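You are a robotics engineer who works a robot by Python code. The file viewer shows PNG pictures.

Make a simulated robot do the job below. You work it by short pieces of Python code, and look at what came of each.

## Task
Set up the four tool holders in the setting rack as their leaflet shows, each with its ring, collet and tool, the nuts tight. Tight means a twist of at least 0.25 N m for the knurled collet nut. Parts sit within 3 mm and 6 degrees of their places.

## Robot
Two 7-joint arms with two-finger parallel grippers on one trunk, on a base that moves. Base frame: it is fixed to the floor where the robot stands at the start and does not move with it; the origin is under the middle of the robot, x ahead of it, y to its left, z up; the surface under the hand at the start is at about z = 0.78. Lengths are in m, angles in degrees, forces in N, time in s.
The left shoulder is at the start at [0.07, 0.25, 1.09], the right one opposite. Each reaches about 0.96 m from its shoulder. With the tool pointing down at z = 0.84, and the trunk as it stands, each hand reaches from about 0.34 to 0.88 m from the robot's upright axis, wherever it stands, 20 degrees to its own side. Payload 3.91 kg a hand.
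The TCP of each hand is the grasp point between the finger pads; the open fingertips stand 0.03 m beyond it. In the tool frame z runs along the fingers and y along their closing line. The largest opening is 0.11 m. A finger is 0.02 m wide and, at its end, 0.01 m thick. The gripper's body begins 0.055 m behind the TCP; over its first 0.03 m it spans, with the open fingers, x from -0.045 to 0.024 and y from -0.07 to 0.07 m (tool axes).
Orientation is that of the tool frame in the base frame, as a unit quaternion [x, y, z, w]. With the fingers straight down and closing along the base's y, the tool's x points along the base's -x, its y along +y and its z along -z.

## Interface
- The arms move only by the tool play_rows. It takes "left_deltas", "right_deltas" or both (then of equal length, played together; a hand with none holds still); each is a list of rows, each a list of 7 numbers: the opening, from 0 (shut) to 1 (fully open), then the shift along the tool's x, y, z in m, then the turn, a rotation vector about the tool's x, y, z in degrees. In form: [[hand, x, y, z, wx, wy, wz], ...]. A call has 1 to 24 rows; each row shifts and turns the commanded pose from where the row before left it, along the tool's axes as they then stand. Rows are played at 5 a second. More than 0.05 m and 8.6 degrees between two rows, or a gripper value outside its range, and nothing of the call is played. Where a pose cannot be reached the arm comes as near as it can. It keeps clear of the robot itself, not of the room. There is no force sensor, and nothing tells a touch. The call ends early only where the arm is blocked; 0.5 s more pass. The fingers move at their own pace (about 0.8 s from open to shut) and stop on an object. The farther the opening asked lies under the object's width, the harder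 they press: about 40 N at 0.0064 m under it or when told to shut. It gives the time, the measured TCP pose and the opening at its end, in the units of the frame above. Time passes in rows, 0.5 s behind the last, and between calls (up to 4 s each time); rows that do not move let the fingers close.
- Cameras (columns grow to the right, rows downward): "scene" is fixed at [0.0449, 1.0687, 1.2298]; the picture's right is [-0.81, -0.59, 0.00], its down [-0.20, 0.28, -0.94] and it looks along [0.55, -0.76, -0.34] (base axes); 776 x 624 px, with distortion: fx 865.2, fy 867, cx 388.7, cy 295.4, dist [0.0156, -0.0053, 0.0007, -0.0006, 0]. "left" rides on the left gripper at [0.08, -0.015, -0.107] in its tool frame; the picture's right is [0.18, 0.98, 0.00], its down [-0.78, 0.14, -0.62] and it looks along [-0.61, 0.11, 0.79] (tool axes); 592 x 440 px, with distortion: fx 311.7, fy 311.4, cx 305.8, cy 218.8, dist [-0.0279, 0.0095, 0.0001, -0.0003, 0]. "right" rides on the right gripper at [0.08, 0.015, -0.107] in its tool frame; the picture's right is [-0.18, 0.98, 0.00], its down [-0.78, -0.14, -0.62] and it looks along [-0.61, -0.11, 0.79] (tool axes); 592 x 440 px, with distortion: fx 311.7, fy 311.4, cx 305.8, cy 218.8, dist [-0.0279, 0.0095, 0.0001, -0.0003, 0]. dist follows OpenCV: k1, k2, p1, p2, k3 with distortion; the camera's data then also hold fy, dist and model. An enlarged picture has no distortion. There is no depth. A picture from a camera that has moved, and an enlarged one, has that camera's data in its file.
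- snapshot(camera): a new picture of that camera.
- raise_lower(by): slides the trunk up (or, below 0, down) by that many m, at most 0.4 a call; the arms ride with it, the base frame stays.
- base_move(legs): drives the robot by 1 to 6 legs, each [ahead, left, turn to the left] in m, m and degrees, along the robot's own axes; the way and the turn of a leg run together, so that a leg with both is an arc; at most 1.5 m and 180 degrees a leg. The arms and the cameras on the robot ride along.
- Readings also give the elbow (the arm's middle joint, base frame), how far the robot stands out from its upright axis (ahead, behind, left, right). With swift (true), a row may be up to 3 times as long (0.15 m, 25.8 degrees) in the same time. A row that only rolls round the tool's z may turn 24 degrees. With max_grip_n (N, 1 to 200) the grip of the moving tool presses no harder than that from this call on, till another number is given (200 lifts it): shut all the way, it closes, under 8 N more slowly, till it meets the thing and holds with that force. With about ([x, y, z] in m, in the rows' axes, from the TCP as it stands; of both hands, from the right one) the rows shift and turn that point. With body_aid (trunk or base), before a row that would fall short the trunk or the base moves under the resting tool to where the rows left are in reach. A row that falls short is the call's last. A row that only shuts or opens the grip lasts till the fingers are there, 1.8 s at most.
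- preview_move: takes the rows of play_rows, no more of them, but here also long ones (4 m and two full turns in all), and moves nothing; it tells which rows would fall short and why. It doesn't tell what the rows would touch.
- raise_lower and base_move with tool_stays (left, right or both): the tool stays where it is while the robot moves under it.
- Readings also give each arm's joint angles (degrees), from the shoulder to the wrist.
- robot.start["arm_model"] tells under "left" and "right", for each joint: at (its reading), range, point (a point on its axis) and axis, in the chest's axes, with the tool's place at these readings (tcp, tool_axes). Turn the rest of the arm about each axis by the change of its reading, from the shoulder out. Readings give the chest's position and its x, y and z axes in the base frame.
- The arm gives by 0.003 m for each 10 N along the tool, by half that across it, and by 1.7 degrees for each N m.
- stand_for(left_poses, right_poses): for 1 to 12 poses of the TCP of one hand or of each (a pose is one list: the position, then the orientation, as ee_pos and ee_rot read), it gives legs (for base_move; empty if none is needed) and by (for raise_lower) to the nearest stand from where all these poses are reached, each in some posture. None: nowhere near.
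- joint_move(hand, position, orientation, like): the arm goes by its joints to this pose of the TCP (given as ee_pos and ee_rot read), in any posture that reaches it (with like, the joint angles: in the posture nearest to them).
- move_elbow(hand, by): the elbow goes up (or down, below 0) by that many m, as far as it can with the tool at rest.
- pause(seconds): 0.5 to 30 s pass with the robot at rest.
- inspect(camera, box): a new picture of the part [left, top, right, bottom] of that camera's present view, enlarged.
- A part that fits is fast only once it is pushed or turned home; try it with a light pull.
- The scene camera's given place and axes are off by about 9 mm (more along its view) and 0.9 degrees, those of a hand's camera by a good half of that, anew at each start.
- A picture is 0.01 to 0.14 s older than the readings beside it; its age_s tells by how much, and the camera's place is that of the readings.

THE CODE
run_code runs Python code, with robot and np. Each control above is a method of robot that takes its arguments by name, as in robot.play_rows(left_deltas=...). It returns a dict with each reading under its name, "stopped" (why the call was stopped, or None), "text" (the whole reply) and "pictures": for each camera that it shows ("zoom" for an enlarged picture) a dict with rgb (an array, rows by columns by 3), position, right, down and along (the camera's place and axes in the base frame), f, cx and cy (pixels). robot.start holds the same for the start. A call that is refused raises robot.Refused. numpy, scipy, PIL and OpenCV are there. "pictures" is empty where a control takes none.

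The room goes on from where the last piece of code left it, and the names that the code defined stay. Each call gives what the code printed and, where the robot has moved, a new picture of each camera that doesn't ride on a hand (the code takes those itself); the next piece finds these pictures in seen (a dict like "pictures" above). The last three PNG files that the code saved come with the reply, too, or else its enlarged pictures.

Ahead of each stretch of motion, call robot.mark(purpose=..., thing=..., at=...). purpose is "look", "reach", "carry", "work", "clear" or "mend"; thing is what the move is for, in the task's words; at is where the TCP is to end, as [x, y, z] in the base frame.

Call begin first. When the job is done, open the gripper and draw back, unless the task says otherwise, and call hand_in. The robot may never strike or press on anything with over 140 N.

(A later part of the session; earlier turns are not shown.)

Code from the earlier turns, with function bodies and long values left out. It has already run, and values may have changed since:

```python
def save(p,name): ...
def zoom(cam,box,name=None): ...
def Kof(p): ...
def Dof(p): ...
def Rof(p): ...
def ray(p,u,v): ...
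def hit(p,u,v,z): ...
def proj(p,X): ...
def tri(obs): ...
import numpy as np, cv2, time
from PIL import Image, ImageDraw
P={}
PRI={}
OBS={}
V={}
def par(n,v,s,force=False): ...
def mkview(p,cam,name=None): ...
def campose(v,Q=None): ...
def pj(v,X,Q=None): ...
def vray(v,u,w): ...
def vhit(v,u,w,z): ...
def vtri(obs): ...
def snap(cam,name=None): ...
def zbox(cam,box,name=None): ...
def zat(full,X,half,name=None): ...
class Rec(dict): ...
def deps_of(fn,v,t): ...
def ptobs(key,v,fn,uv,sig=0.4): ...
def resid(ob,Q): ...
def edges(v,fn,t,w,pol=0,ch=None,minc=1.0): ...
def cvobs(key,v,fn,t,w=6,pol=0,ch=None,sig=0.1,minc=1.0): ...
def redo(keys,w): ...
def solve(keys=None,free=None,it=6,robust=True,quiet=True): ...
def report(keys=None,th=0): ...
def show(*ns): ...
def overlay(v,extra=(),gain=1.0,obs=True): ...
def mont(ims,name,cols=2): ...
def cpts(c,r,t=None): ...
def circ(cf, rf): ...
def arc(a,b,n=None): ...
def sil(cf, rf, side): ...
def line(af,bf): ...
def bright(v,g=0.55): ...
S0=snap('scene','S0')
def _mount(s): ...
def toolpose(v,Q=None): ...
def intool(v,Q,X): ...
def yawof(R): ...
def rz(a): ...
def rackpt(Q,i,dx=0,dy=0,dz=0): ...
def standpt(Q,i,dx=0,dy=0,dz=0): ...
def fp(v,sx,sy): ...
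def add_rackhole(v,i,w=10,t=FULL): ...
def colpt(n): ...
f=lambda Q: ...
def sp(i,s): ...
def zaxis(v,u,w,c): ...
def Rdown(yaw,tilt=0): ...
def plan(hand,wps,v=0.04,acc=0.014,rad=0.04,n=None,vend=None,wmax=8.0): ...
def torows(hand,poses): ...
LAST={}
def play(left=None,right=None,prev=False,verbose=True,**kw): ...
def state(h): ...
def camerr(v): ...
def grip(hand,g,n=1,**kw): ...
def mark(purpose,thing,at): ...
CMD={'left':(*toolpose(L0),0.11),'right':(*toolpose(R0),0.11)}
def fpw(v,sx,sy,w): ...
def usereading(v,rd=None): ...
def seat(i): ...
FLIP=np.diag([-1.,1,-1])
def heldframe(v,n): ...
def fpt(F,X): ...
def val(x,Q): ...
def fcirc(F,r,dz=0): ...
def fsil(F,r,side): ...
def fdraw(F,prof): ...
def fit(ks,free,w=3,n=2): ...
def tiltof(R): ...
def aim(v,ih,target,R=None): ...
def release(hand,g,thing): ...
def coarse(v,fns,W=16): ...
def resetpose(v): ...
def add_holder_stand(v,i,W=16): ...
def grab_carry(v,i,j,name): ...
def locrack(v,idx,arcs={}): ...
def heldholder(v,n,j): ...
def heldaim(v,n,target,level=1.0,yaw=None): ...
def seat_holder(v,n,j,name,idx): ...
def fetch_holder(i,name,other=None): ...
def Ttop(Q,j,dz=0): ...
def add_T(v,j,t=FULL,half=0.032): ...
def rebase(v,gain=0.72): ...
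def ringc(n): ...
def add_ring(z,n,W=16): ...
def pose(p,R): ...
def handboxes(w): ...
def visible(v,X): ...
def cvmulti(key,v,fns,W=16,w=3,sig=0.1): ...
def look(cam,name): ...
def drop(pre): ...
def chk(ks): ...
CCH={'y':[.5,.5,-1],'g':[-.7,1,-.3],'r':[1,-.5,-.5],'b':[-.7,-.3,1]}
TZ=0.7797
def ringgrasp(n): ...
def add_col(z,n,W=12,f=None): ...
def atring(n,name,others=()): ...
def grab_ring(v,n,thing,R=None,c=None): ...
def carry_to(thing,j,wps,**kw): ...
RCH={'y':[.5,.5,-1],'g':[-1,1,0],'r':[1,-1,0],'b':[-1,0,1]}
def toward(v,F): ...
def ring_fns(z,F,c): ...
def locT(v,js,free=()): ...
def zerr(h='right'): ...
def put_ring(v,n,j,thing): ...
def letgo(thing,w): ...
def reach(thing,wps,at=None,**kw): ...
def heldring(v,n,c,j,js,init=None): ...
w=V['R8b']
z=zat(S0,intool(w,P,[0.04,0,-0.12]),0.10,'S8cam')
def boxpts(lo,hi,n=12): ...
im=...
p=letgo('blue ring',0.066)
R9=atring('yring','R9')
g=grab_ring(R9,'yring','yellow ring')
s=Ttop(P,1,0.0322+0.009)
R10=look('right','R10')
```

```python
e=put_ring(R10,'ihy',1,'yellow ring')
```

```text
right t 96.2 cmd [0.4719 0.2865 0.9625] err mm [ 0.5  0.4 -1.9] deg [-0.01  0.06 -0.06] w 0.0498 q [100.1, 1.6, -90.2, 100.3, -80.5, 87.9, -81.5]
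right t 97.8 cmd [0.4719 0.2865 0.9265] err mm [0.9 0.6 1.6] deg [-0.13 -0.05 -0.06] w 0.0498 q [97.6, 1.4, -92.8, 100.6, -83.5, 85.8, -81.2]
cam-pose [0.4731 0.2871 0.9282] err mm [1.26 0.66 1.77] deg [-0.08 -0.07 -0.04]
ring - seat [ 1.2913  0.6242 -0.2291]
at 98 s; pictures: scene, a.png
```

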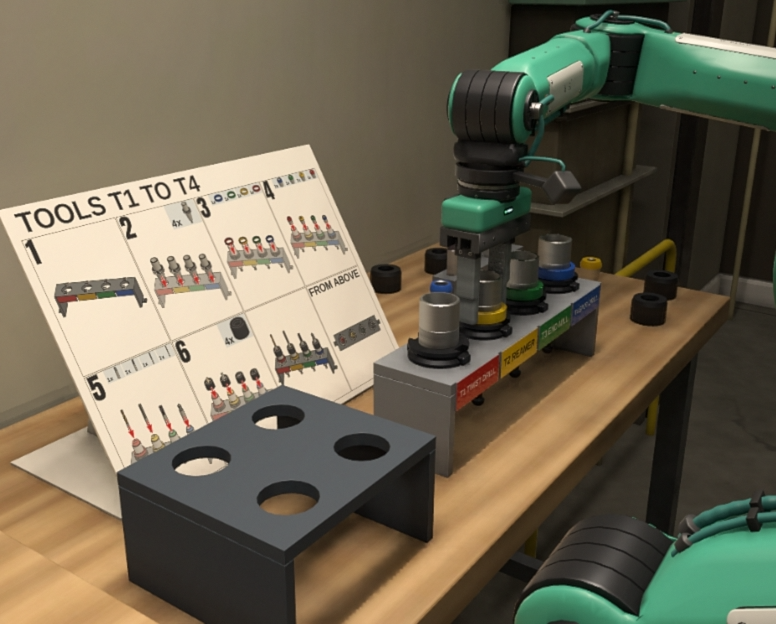

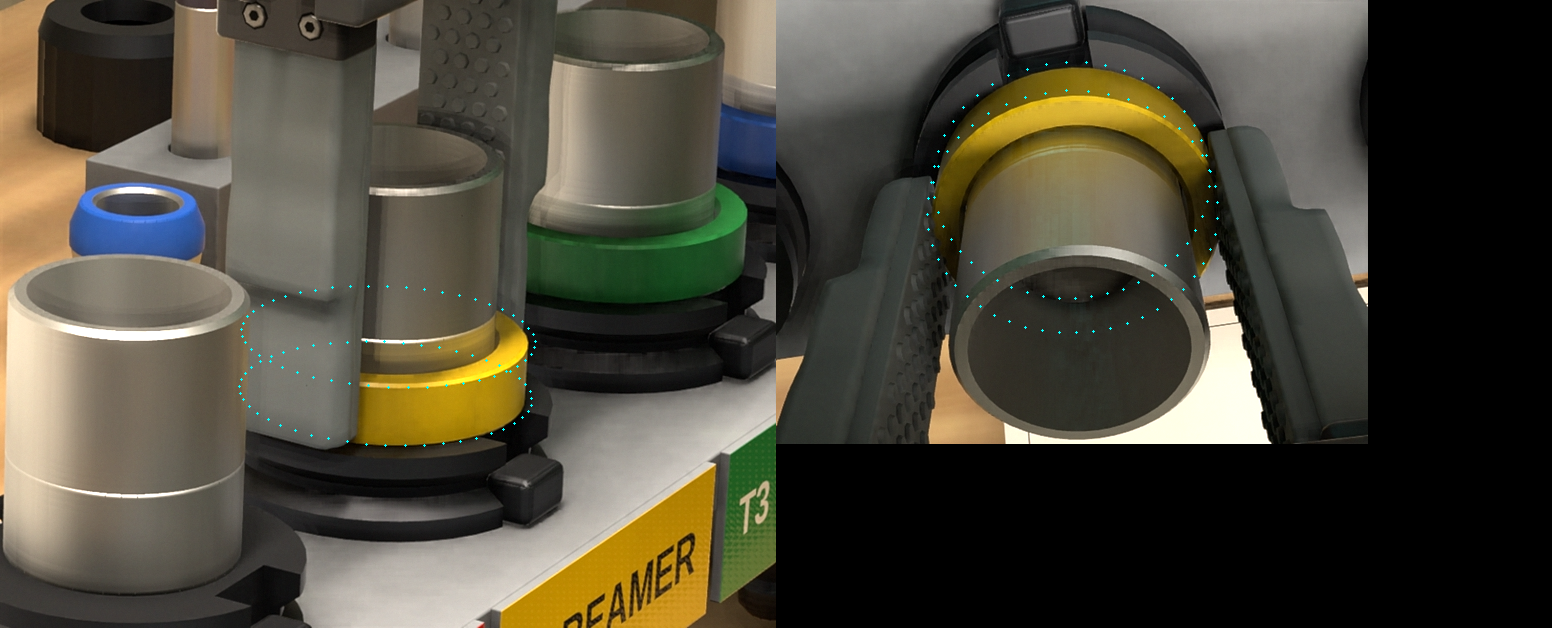

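```python
Rr=Rdown(35,-8)
cr=np.r_[P['rring'],TZ+0.006]          # ring centre
gr=cr-Rr@np.array([0,0,0.0268])
print(gr,[ (gr+Rr@np.array([x,0,0.03]))[2]-TZ for x in (0.01,-0.01)])
p=CMD['right'][0]
wps=[(p+[0,0,0.085],None,0.066),([0.70,0.10,1.0],Rdown(25,-6),0.072),([0.775,0.135,0.90],Rr),(gr+[0,0,0.022],)]
play(right=plan('right',wps,rad=[0.03,0.07,0.04],vend=(0.02,0.015)),prev=True)
```

```text
[0.7892 0.1602 0.8122] [np.float64(0.0014394111704263413), np.float64(0.004222873189627663)]
preview 17 rows: every row is in reach
at 98 s; pictures: scene
```

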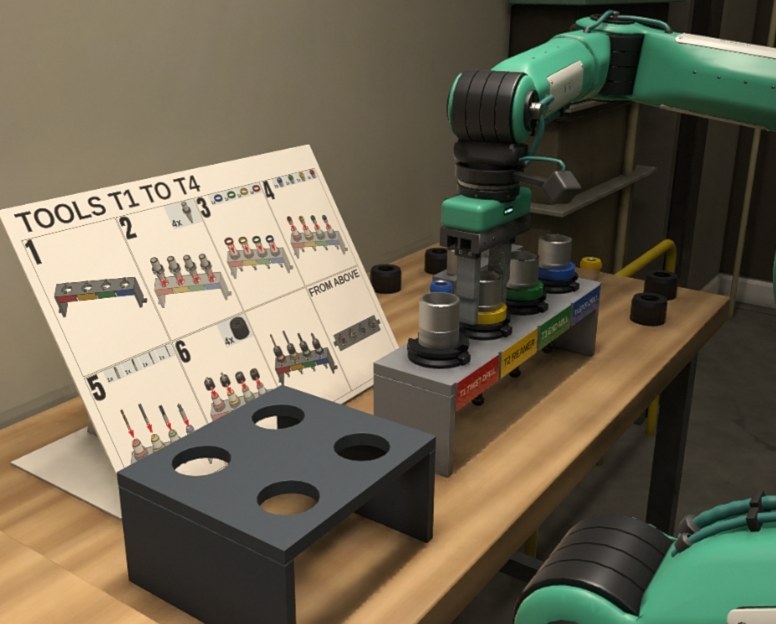

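```python
gr=cr-Rr@np.array([0,0,0.0277]);wps[-1]=(gr+[0,0,0.022],)
p=letgo('yellow ring',0.066)
reach('red ring',wps,gr,rad=[0.03,0.07,0.04],vend=(0.02,0.015))
R11=atring('rring','R11');print(LAST['right_elbow'])
```

```text
preview 17 rows: every row is in reach
right t 102.6 cmd [0.7891 0.1601 0.8351] err mm [ 0.7  2.8 -0.3] deg [ 0.14  0.35 -0.11] w 0.0724 q [86.0, 6.4, -93.2, 55.0, -92.9, 76.9, -165.9]
R11rring_rring 34 0.17 | R11rring_rring.1 33 0.20
cam-pose [0.7894 0.1631 0.8349] err mm [ 0.36  2.99 -0.26] deg [ 0.21  0.28 -0.05]
ok True
[0.5073, -0.1189, 1.0596]
at 103 s; pictures: scene, a.png
```

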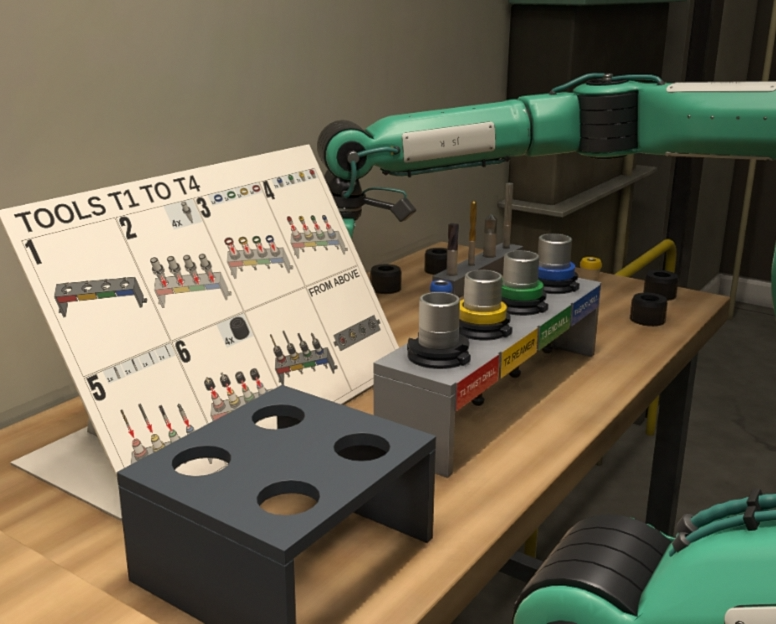

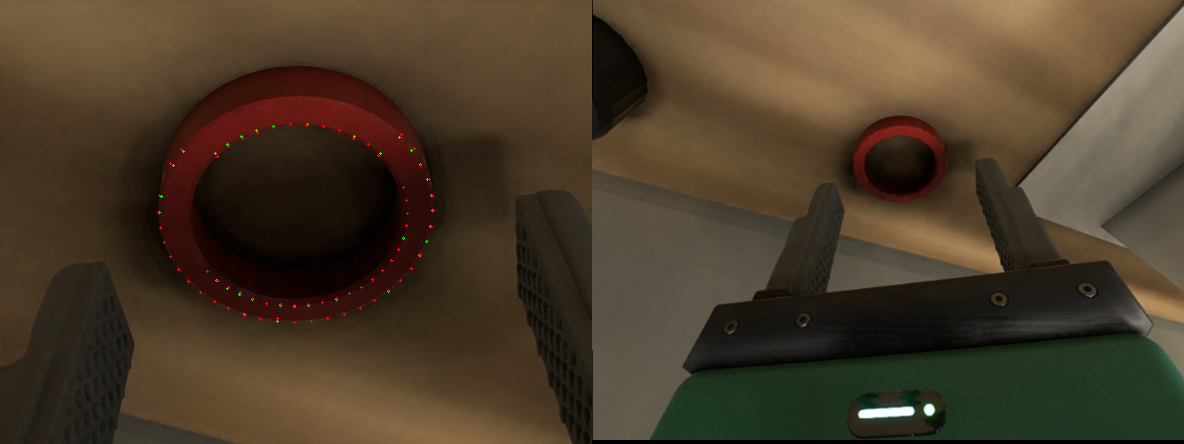

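```python
g=grab_ring(R11,'rring','red ring',Rr,gr)
R1t=Rdown(5,-8);s=Ttop(P,0,0.015)-R1t@np.array([0,0,0.0277])
carry_to('red ring',0,[([0.775,0.135,0.90],Rr),([0.69,0.10,1.01],Rdown(25,-8)),(s+[0,0,0.035],R1t),(s,)],rad=[0.04,0.08,0.03],vend=(0.012,0.012))
def remeasureT(js,tag):
    ks=[]
    for j in js:
        for k in [k for k in OBS if OBS[k]['fn'] and 'T%d'%j in OBS[k]['deps']]:
            old='T%d_%s'%(j,tag)
            ARCH[k]=OBS.pop(k)
        PRI['T%d'%j]=(P['T%d'%j].copy(),np.array([0.0005,0.0005]))
        v=dict(S0);v['name']='S'+tag;ks+=add_T(v,j,half=0.04)
    return ks
ARCH={}
R12=look('right','R12')
heldring(R12,'ihr','r',0,[1],[0,0,0.0277,0,np.radians(8),0])
```

```text
right t 104.5 cmd [0.7891 0.1601 0.8131] err mm [ 1.2 -0.7 -0.3] deg [-0.21 -0.12  0.11] w 0.0515 q [84.4, 6.5, -94.2, 55.0, -94.1, 75.1, -165.7]
width 0.0515
preview 18 rows: every row is in reach
right t 108.5 cmd [0.4684 0.3764 0.9844] err mm [ 1.9 -1.5 -4.4] deg [-0.   -0.15  0.05] w 0.0515 q [103.7, -10.9, -89.7, 89.7, -84.7, 88.4, -84.4]
R12T1 45 0.05 | R12ring 21 0.11 | R12ring.1 23 0.15 | R12ring.2 20 0.09 | R12ring.3 16 0.14 | R12Sring 13 0.05 | R12Sring.1 11 0.10 | R12Sring.2 8 0.03
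ihr [ -0.74  -0.    27.07   0.67 145.06  -0.  ] +- [0.07 0.03 0.11 1.42 1.42 1.  ]
cam-pose [0.4692 0.3737 0.9816] err mm [ 0.77 -2.65 -2.79] deg [ 0.15 -0.1  -0.29]
ring - holder [ 1.4509 -2.5501 12.9436] [ 0.21 -0.09]
at 109 s; pictures: scene, a.png
```

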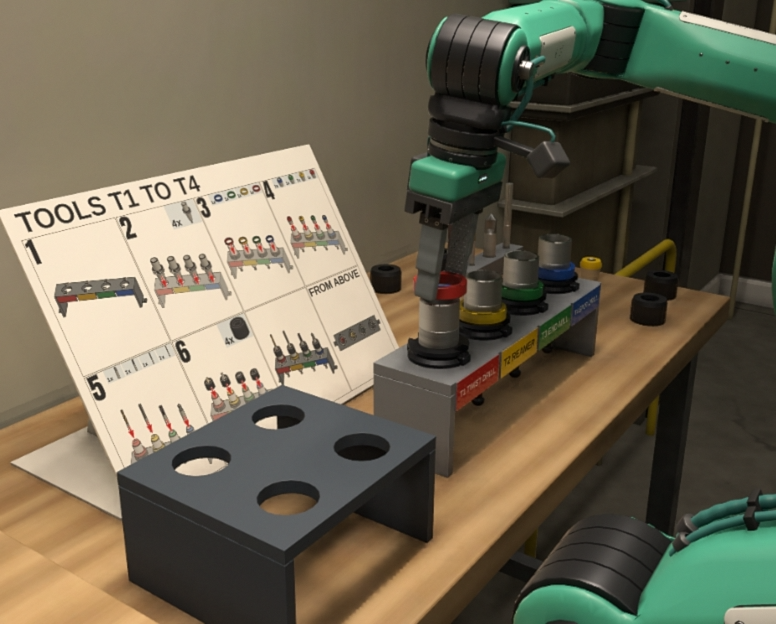

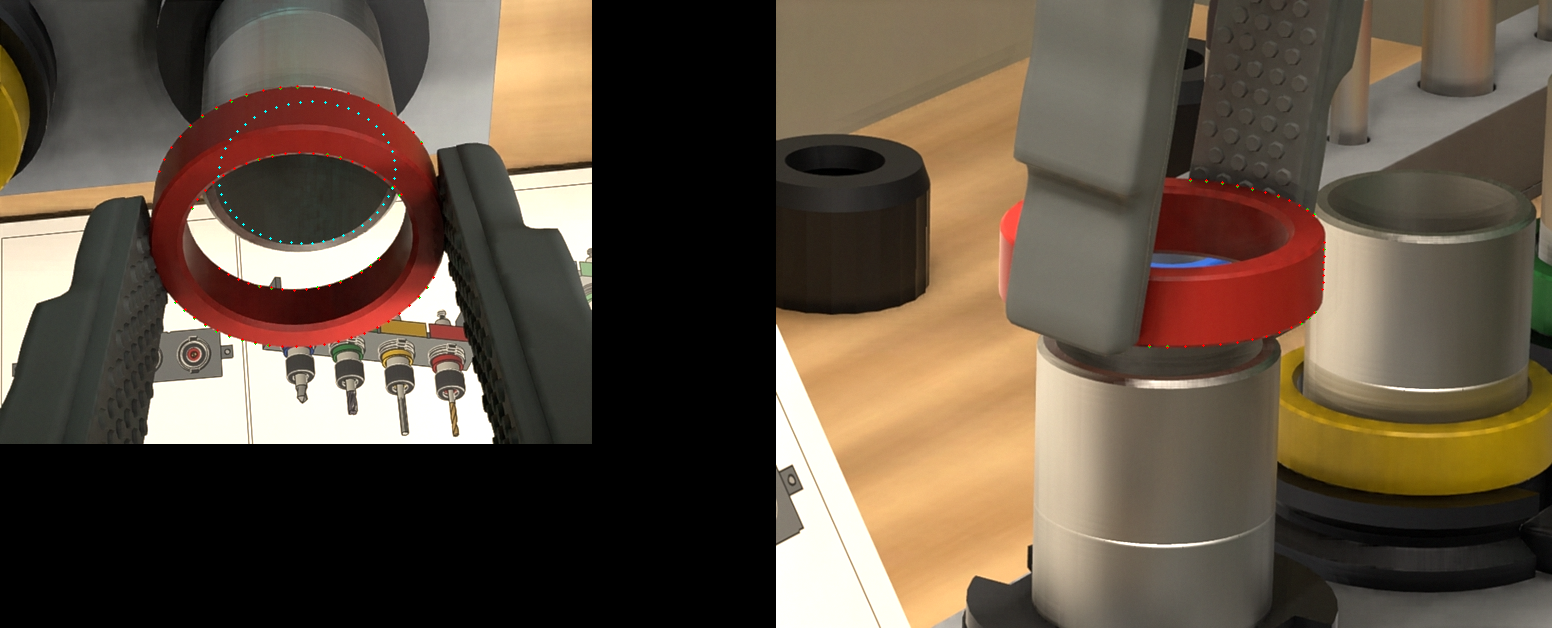

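```python
def freshT(j):
    for k in [k for k in OBS if 'T%d'%j in OBS[k]['deps']]: ARCH[k]=OBS.pop(k)
    PRI['T%d'%j]=(P['T%d'%j].copy(),np.array([0.0005,0.0005]))
def sceneT(j,tag):
    v=dict(S0);v['name']='S'+tag;return add_T(v,j,half=0.04)
k1=OBS['R12T1'];freshT(1);OBS['R12T1']=k1
ks=[k for k in OBS if k.startswith('R12')]+sceneT(1,'12')
ks+=cvmulti('R12T0',V['R12ring'],[(circ(lambda Q:Ttop(Q,0),lambda Q:Q['hri'][0]),arc(-70,70,20),1,None)],4)
fit(ks,[R12['deps'][1],'ihr','T1']);chk(ks);show('T1','ihr');camerr(R12);F=heldframe(R12,'ihr');d=(F(P)[0]-Ttop(P,0))*1000;print(d)
assert np.linalg.norm(d[:2]-[1.45,-2.55])<1.5
e=put_ring(R12,'ihr',0,'red ring')
```

```text
R12ring 21 0.06 | R12ring.1 23 0.19 | R12ring.2 20 0.09 | R12ring.3 16 0.16 | R12Sring 13 0.05 | R12Sring.1 11 0.09 | R12Sring.2 8 0.01 | R12T1 45 0.07 | S12T1 15 0.08 | R12T0 20 0.01
T1 [0.36 0.51] +- [0.09 0.08]
ihr [ -0.51   0.06  26.73   0.53 148.29   0.  ] +- [0.06 0.03 0.11 1.43 1.35 1.  ]
cam-pose [0.4689 0.3746 0.9816] err mm [ 0.53 -1.75 -2.75] deg [ 0.11 -0.13  0.06]
[ 0.9481 -1.599  13.2942]
right t 110.2 cmd [0.4679 0.3762 0.9623] err mm [-0.8  0.7 -0.6] deg [-0.18 -0.23 -0.02] w 0.0515 q [102.6, -11.4, -91.4, 90.4, -86.4, 87.1, -83.4]
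right t 111.8 cmd [0.4679 0.3762 0.9263] err mm [-1.1  0.6  1.6] deg [-0.08 -0.34  0.22] w 0.0515 q [100.1, -11.7, -94.2, 90.9, -88.9, 84.7, -82.6]
cam-pose [0.4664 0.3761 0.9289] err mm [-1.45 -0.17  2.57] deg [-0.13 -0.32  0.14]
ring - seat [-1.3045 -0.22    0.5905]
at 112 s; pictures: scene, a.png
```

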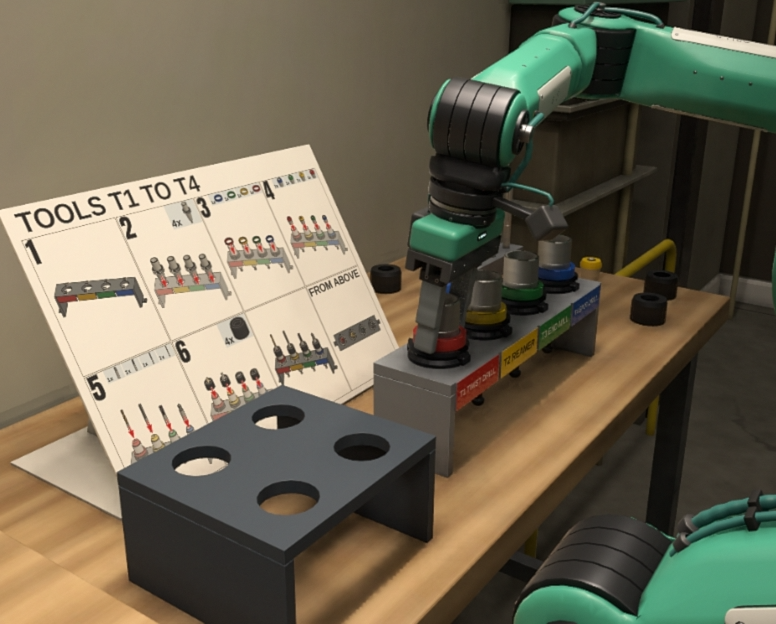

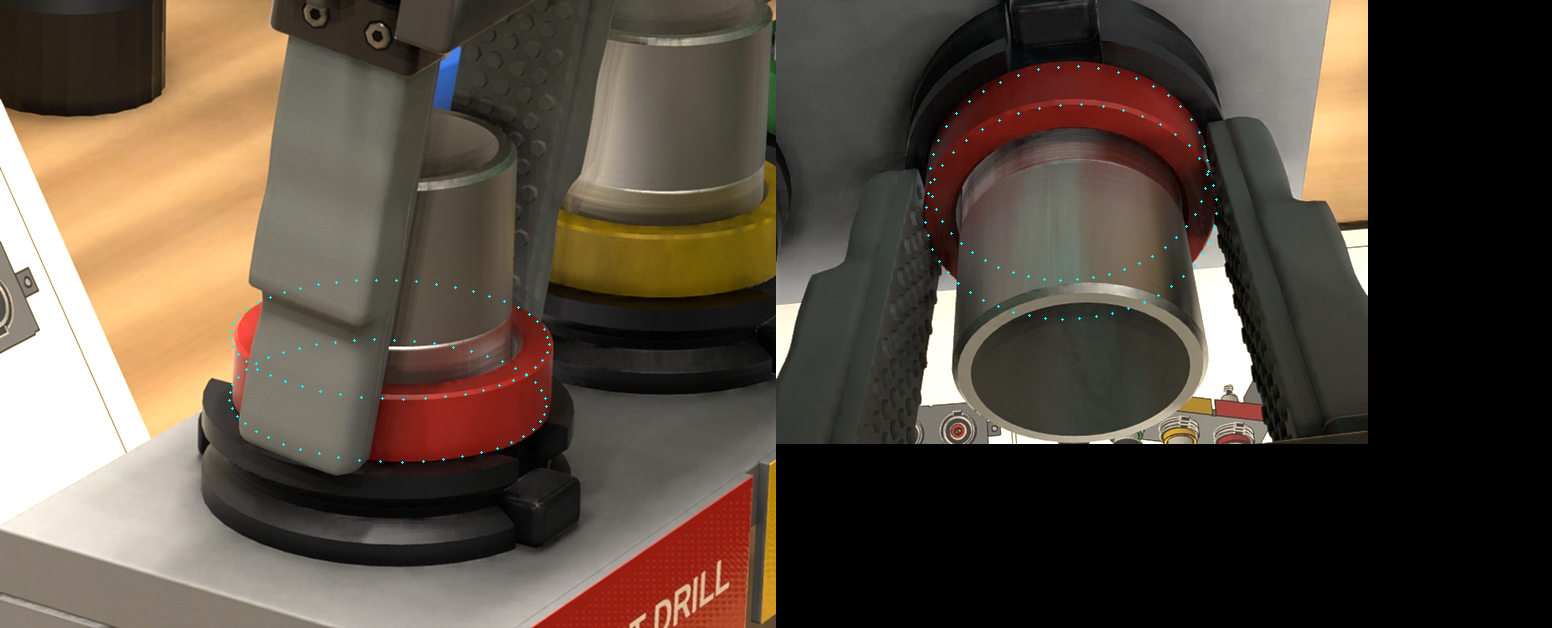

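```python
v=V['S0col2'];c=colpt('bcol')(P)
def profile(v,c,half=0.03,zs=(-0.045,0.005),px=0.00005):
    # picture resampled on the upright plane through the axis, facing the camera
    o=campose(v)[0];d=(np.array(c)-o);d[2]=0;d/=np.linalg.norm(d);n=np.array([d[1],-d[0],0])
    a=np.arange(-half,half,px);z=np.arange(zs[1],zs[0],-px);A,Z=np.meshgrid(a,z)
    X=np.array(c)+A[...,None]*n+Z[...,None]*np.array([0,0,1.]);q=pj(v,X.reshape(-1,3)).reshape(*A.shape,2).astype(np.float32)
    im=cv2.remap(bright(v,0.7),q[...,0],q[...,1],cv2.INTER_CUBIC)
    for k in np.arange(-100,101,5)*0.001:
        x=int(round((k+half)/px));y=int(round((zs[1]-k)/px))
        if 0<=x<im.shape[1]: im[::4,x]=(0,255,255);cv2.putText(im,'%d'%round(k*1000),(x+2,14),0,0.45,(255,255,255))
        if 0<=y<im.shape[0]: im[y,::4]=(0,255,255);cv2.putText(im,'%d'%round(k*1000),(2,y-2),0,0.45,(255,255,255))
    return im
Image.fromarray(profile(v,c,0.025,(-0.048,0.008))).save('a.png')
Image.fromarray(profile(v,P['nutAt'],0.032,(-0.045,0.01))).save('b.png')
print(P['nutAt'])
# depth of the holder's bore, from the floor seen in it
for k,uv in [('L0h0',(293,205)),('L0h2',(293,663-444))]: print(zaxis(V[k],*uv,standpt(P,int(k[-1])))[0]-P['hz'][0])
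mont([overlay(V[k],[cpts(standpt(P,int(k[-1]),dz=-d),r) for d,r in ((0.03,0.013),(0.04,0.013))]) for k in ('L0h0','L0h2')],'c.png')
```

```text
[0.8029 0.0077 0.8138]
-0.029619796963239575
-0.027406467452913197
at 112 s; pictures: a.png, b.png, c.png
```

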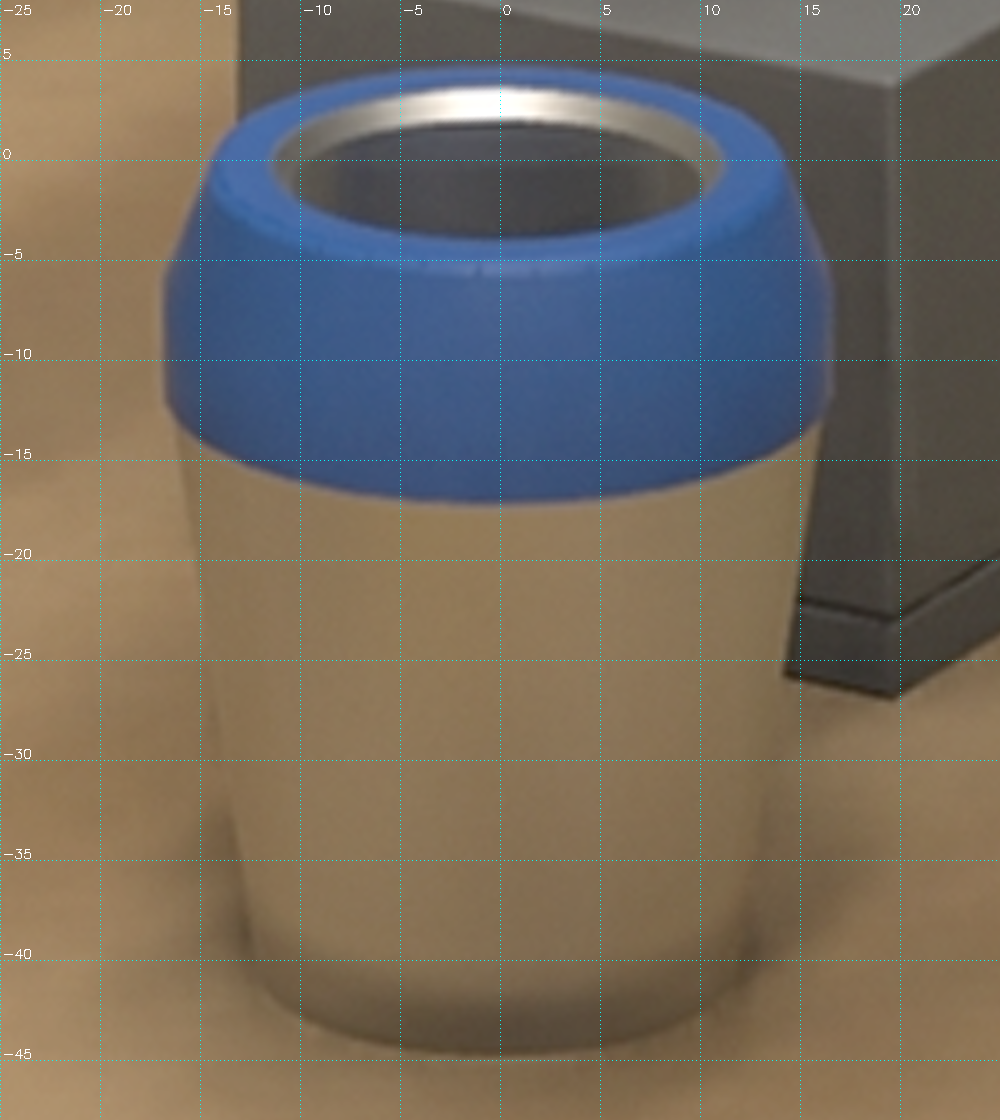

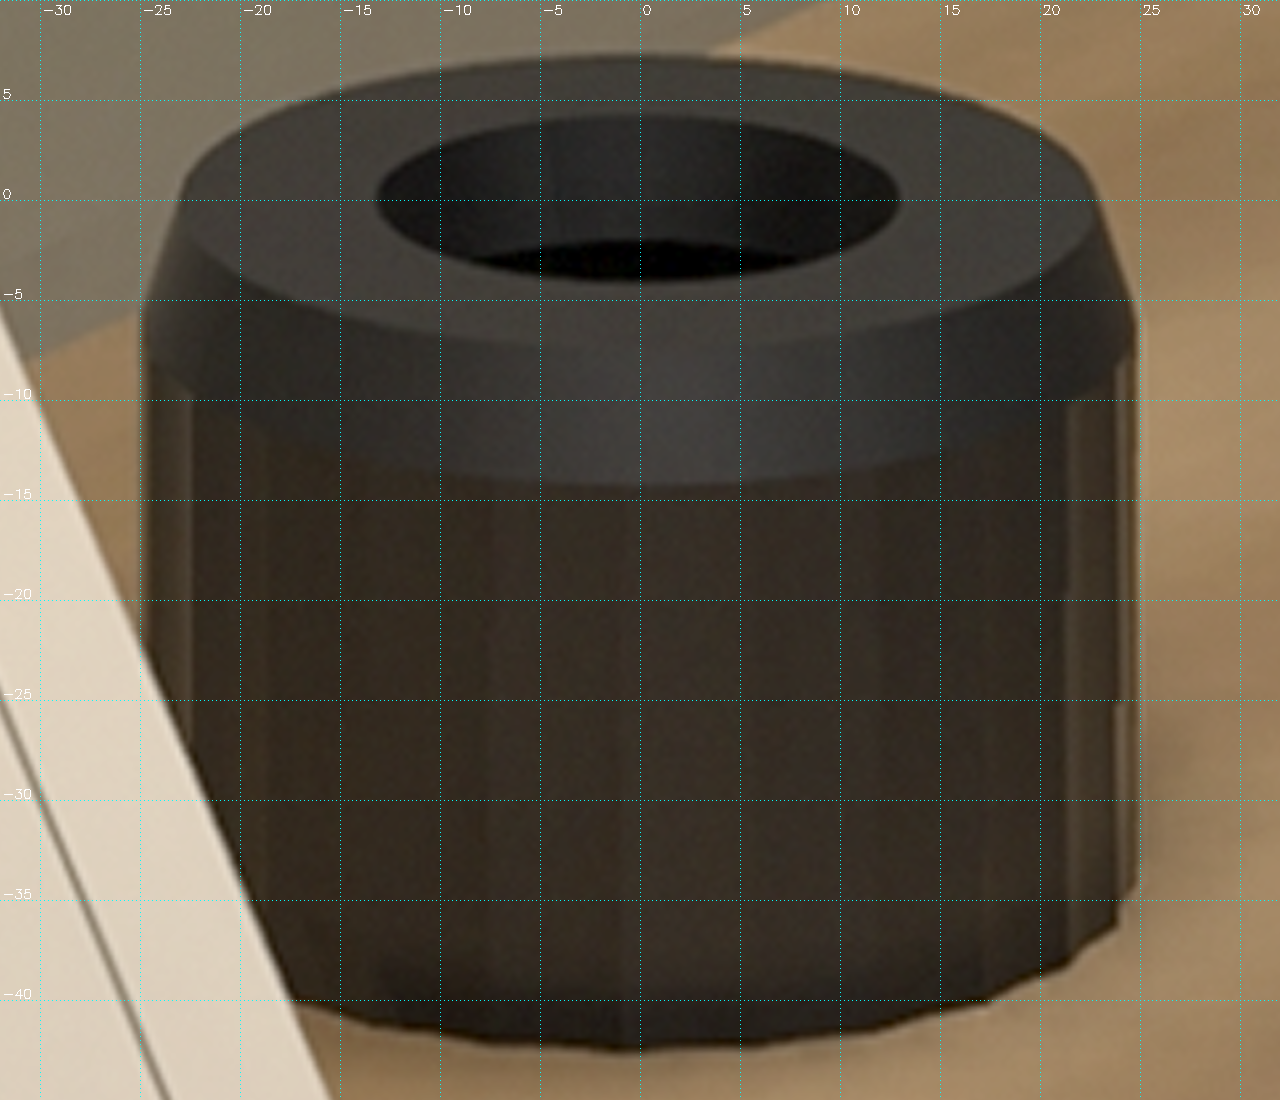

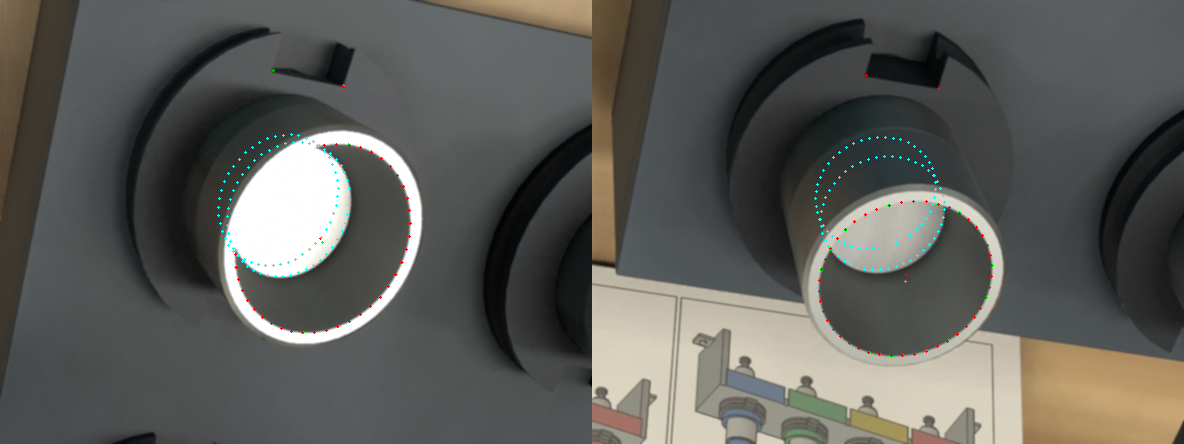

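```python
def colgrasp(n): return colpt(n)(P)+[0,0,0.019]
def atcol(n,name):
    v=look('right',name);z=zat(v,colpt(n)(P)-[0,0,0.008],0.03,name+n);ks=add_col(z,n,24);fit(ks,[v['deps'][1]]);chk(ks);camerr(v);mont([overlay(z),v],'a.png')
    return v
p=letgo('red ring',0.066);g=colgrasp('rcol')
reach('red collet',[(p+[0,0,0.085],),([0.60,-0.06,1.0],Rdown(0),0.052),(g+[0,0,0.06],),(g+[0,0,0.022],)],g,rad=[0.03,0.07,0.03],vend=(0.02,0.015))
R13=atcol('rcol','R13')
for j in range(4): freshT(j)
ks=[]
for j in range(4): ks+=sceneT(j,'13')
fit(ks,['T0','T1','T2','T3']);chk(ks);show('T0','T1','T2','T3')
mont([overlay(V['S13T%d'%j]) for j in range(4)],'b.png')
```

```text
preview 20 rows: every row is in reach
right t 117.4 cmd [ 0.626  -0.1243  0.8611] err mm [1.9 2.1 0.5] deg [ 0.    0.   -0.11] w 0.0524 q [88.8, 51.5, -94.1, 101.6, -91.8, 85.1, -129.7]
R13rcol_e 30 0.02
cam-pose [ 0.6277 -0.1241  0.8617] err mm [1.71 0.16 0.54] deg [-0.13 -0.02 -0.16]
S13T0 41 0.01 | S13T1 38 0.01 | S13T2 43 0.02 | S13T3 45 0.05
T0 [ 0.25 -0.25] +- [0.1  0.12]
T1 [0.49 0.39] +- [0.1  0.14]
T2 [ 0.6  -0.01] +- [0.12 0.17]
T3 [-0.17  0.35] +- [0.13 0.2 ]
at 117 s; pictures: scene, a.png, b.png
```

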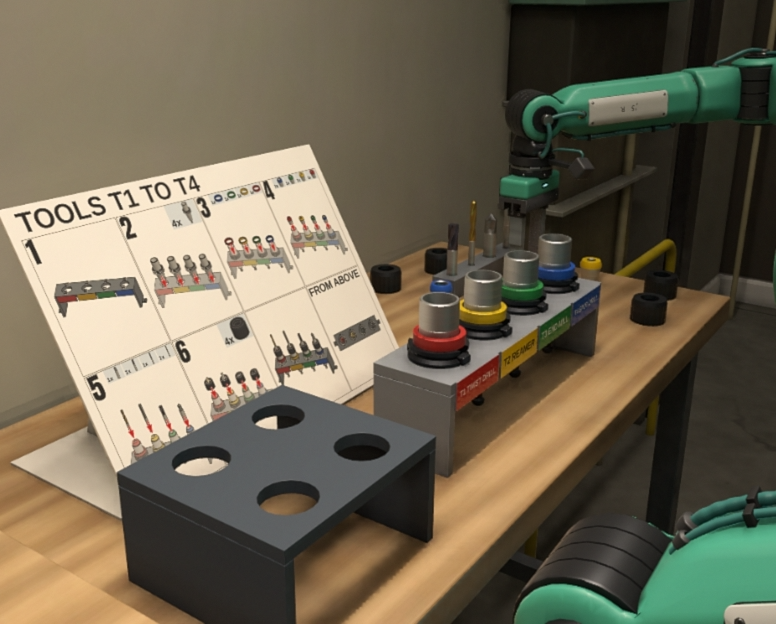

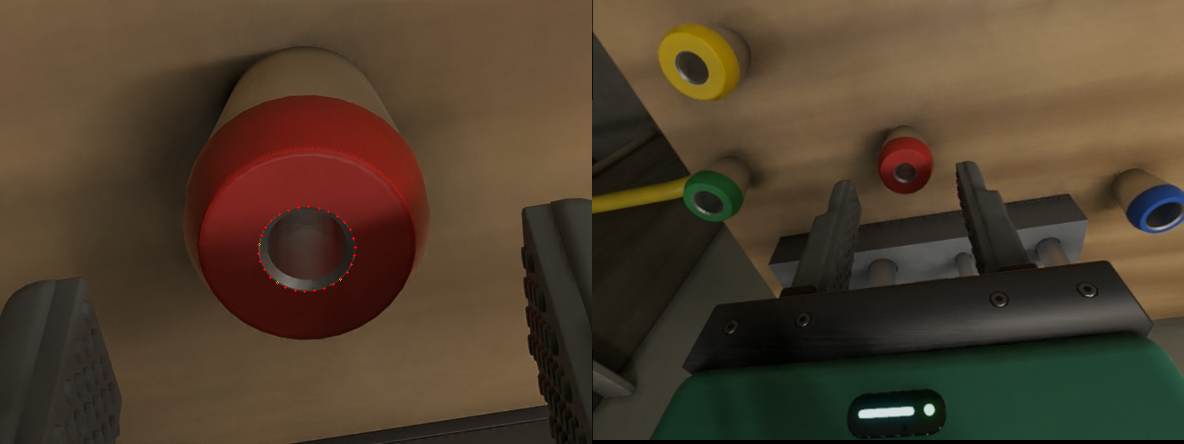

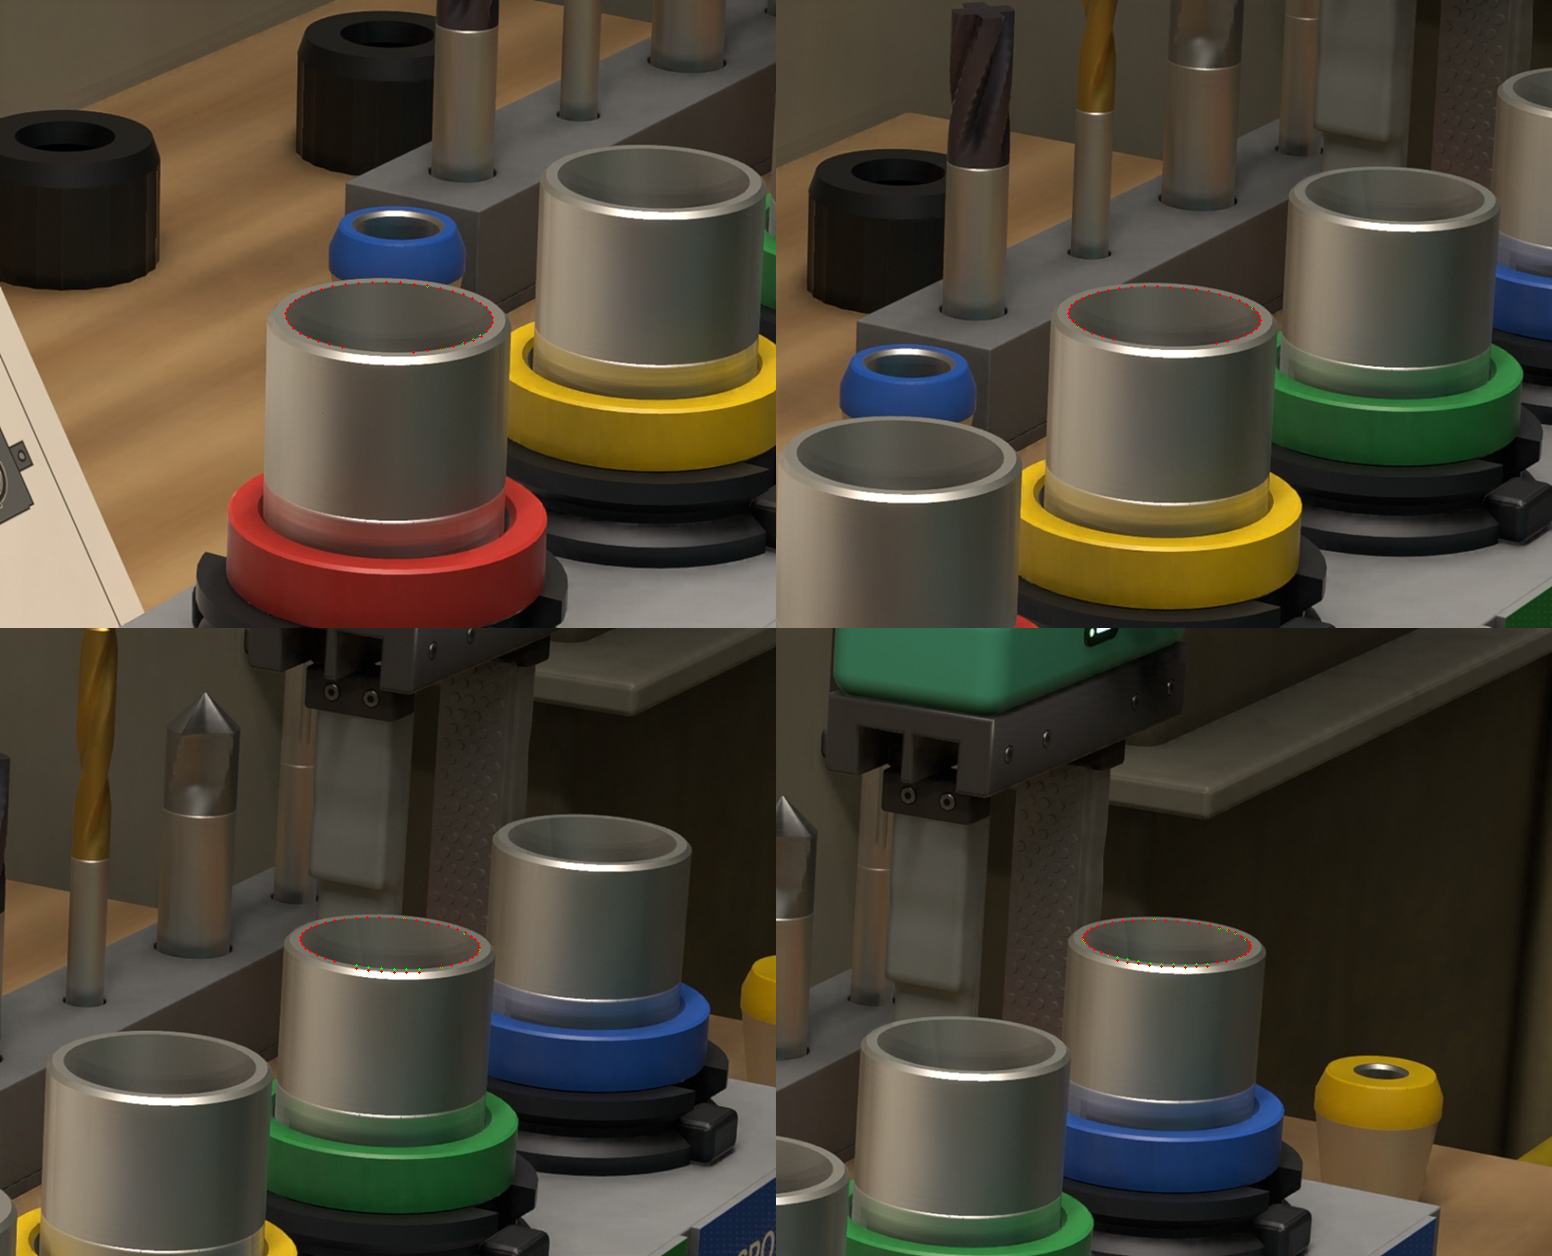

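```python
def grab_col(v,n,thing,R=None):
    rebase(v);g=colgrasp(n);R=Rdown(0) if R is None else R
    mark('reach',thing,g)
    r=play(right=[(g+[0,0,0.014],R,0.05),(g+[0,0,0.007],R,0.047),(g+[0,0,0.002],R,0.044),(g,R,0.041),(g,R,0.0)])
    assert 0.029<r['right_gripper_width']<0.036
    return g
def col_fns(z,F,c):
    a=toward(z,F);ch=RCH[c]
    f=[(fcirc(F,0.0167,-0.012),arc(a-70,a+70,20),-1,ch)]
    if z['cam']!='scene': f+=[(fcirc(F,'bore_'+c),arc(0,348,30),1,CCH[c])]
    else: f+=[(fcirc(F,'bore_'+c),arc(0,348,30),1,CCH[c])]
    return f
def heldcol(v,n,c,j,js):
    ks=locT(v,js) if js else []
    par(n,[0,0,0.019,0,0,0],[.002,.001,.002,.03,.04,.001]);F=heldframe(v,n)
    a=zat(v,F(P)[0]-[0,0,0.012],0.032,v['name']+'col');b=zat(S0,F(P)[0]-[0,0,0.025],0.03,v['name']+'Scol')
    k2=cvmulti(a['name'],a,col_fns(a,F,c),20,4)+cvmulti(b['name'],b,col_fns(b,F,c),12,4)
    fit(ks+k2,[v['deps'][1],n]);chk(ks+k2);show(n);camerr(v)
    print('collet bottom - holder',(fpt(F,[0,0,-0.04])(P)-Ttop(P,j))*1000,tiltof(F(P)[1]))
    ex=[cpts(Ttop(P,j),P['hri'][0])]+fdraw(F,[(0.0126,-0.04)])
    mont([overlay(a,ex,1.5),overlay(b,ex,1.5)],'a.png')
g=grab_col(R13,'rcol','red collet')
s=Ttop(P,0,0.059+0.006)
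carry_to('red collet',0,[(g+[0,0,0.08],),([0.58,0.0,1.035],),(s+[0,0,0.03],),(s,)],rad=[0.04,0.08,0.03],vend=(0.012,0.012))
R14=look('right','R14');heldcol(R14,'icr','r',0,[1,2])
```

```text
right t 118.9 cmd [ 0.626  -0.1243  0.8391] err mm [-0.1 -0.3  0.6] deg [ 0.11 -0.11  0.34] w 0.0322 q [86.9, 51.7, -94.7, 101.6, -93.4, 83.1, -130.2]
preview 20 rows: every row is in reach
right t 124.0 cmd [0.4722 0.3767 1.0069] err mm [-3.5  1.9 -0.5] deg [ 0.   -0.11  0.46] w 0.0325 q [104.7, -11.5, -87.6, 83.9, -75.9, 90.8, -84.5]
R14T1 45 0.09 | R14T2 23 0.02 | R14col 18 0.16 | R14col.1 30 0.19 | R14Scol 10 0.14 | R14Scol.1 12 0.22
icr [ -0.79  -0.06  21.54 -23.75  18.66   0.  ] +- [0.1  0.04 0.17 5.17 6.54 1.  ]
cam-pose [0.4692 0.3789 1.0069] err mm [-3.04  2.17 -0.07] deg [ 0.22 -0.13  0.47]
collet bottom - holder [-2.8587  3.2982  3.4092] [ 0.95 -1.57]
at 124 s; pictures: scene, a.png
```

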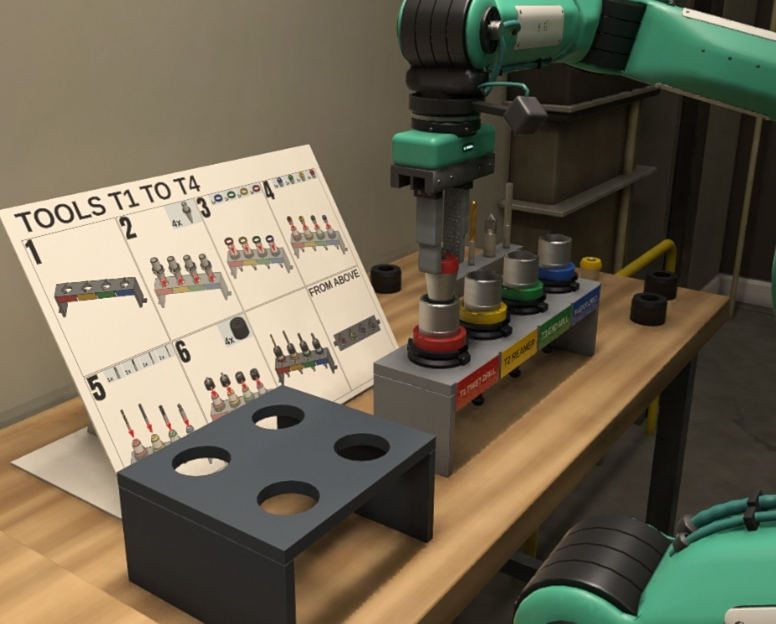

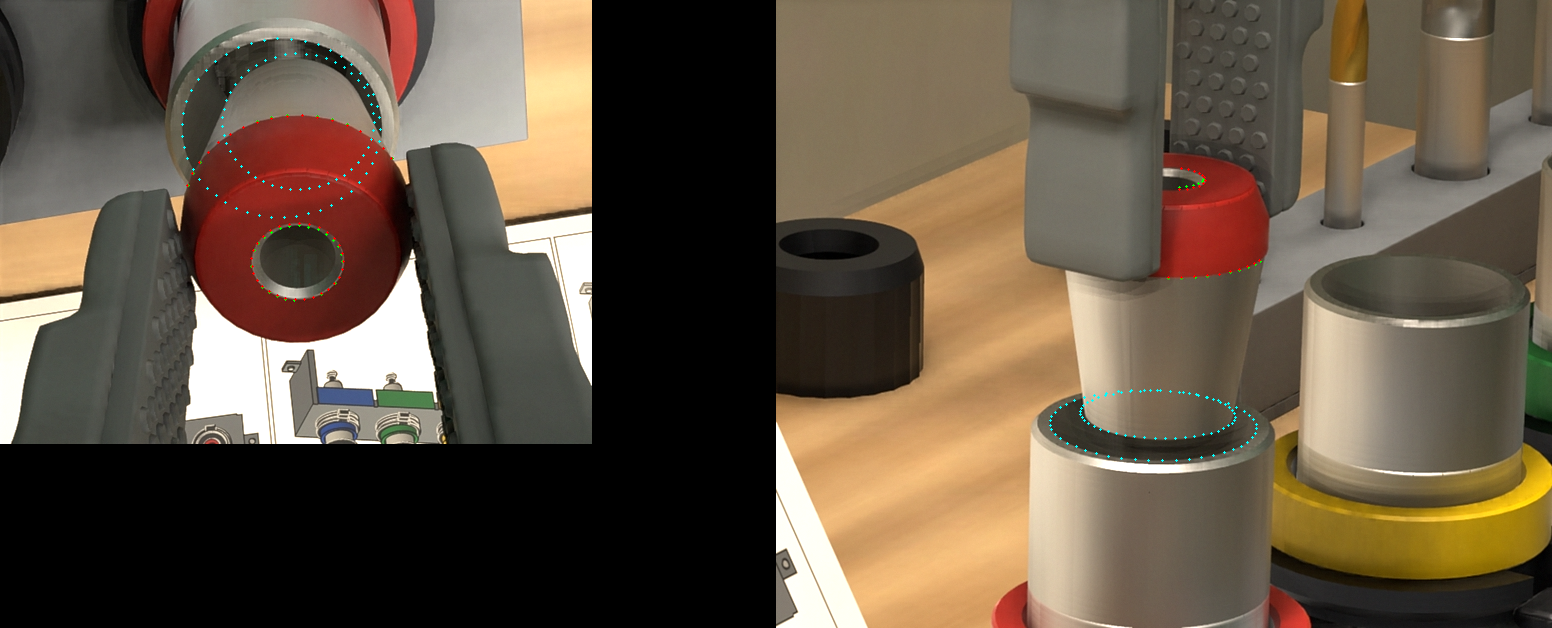

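```python
def put_col(v,n,j,thing,c):
    s,R=heldaim(v,n,Ttop(P,j,0.012),0.5)
    Ro=R@cv2.Rodrigues(P[n][3:6].copy())[0]@FLIP;s[:2]+=0.018*Ro[:2,2]
    mark('carry',thing,s)
    play(right=[(s+[0,0,d],R,0) for d in (0.031,0.028,0.022,0.015,0.009,0.004,0.0,-0.002)])
    w=look('right',v['name']+'b');camerr(w);F=heldframe(w,n);e=(F(P)[0]-Ttop(P,j,0.012))*1000;print('collet - seat',e)
    b=zat(S0,Ttop(P,j,0.0),0.03);a=zat(w,Ttop(P,j,0.005),0.032)
    seatc=[cpts(Ttop(P,j,0.012),P['bore_'+c][0]),cpts(Ttop(P,j,0.0),0.0167)]
    mont([overlay(b,seatc,1.6),overlay(a,seatc,1.5)],'a.png');return e
e=put_col(R14,'icr',0,'red collet','r')
```

```text
right t 125.9 cmd [0.4713 0.3768 0.9735] err mm [-0.7 -0.6  1.3] deg [ 0.11 -0.2  -0.13] w 0.0325 q [103.0, -11.3, -90.6, 85.4, -77.9, 88.3, -83.9]
cam-pose [0.4702 0.3758 0.975 ] err mm [-1.11 -0.97  1.54] deg [ 0.13 -0.18 -0.07]
collet - seat [-0.8891 -1.1708 -0.4594]
at 126 s; pictures: scene, a.png
```

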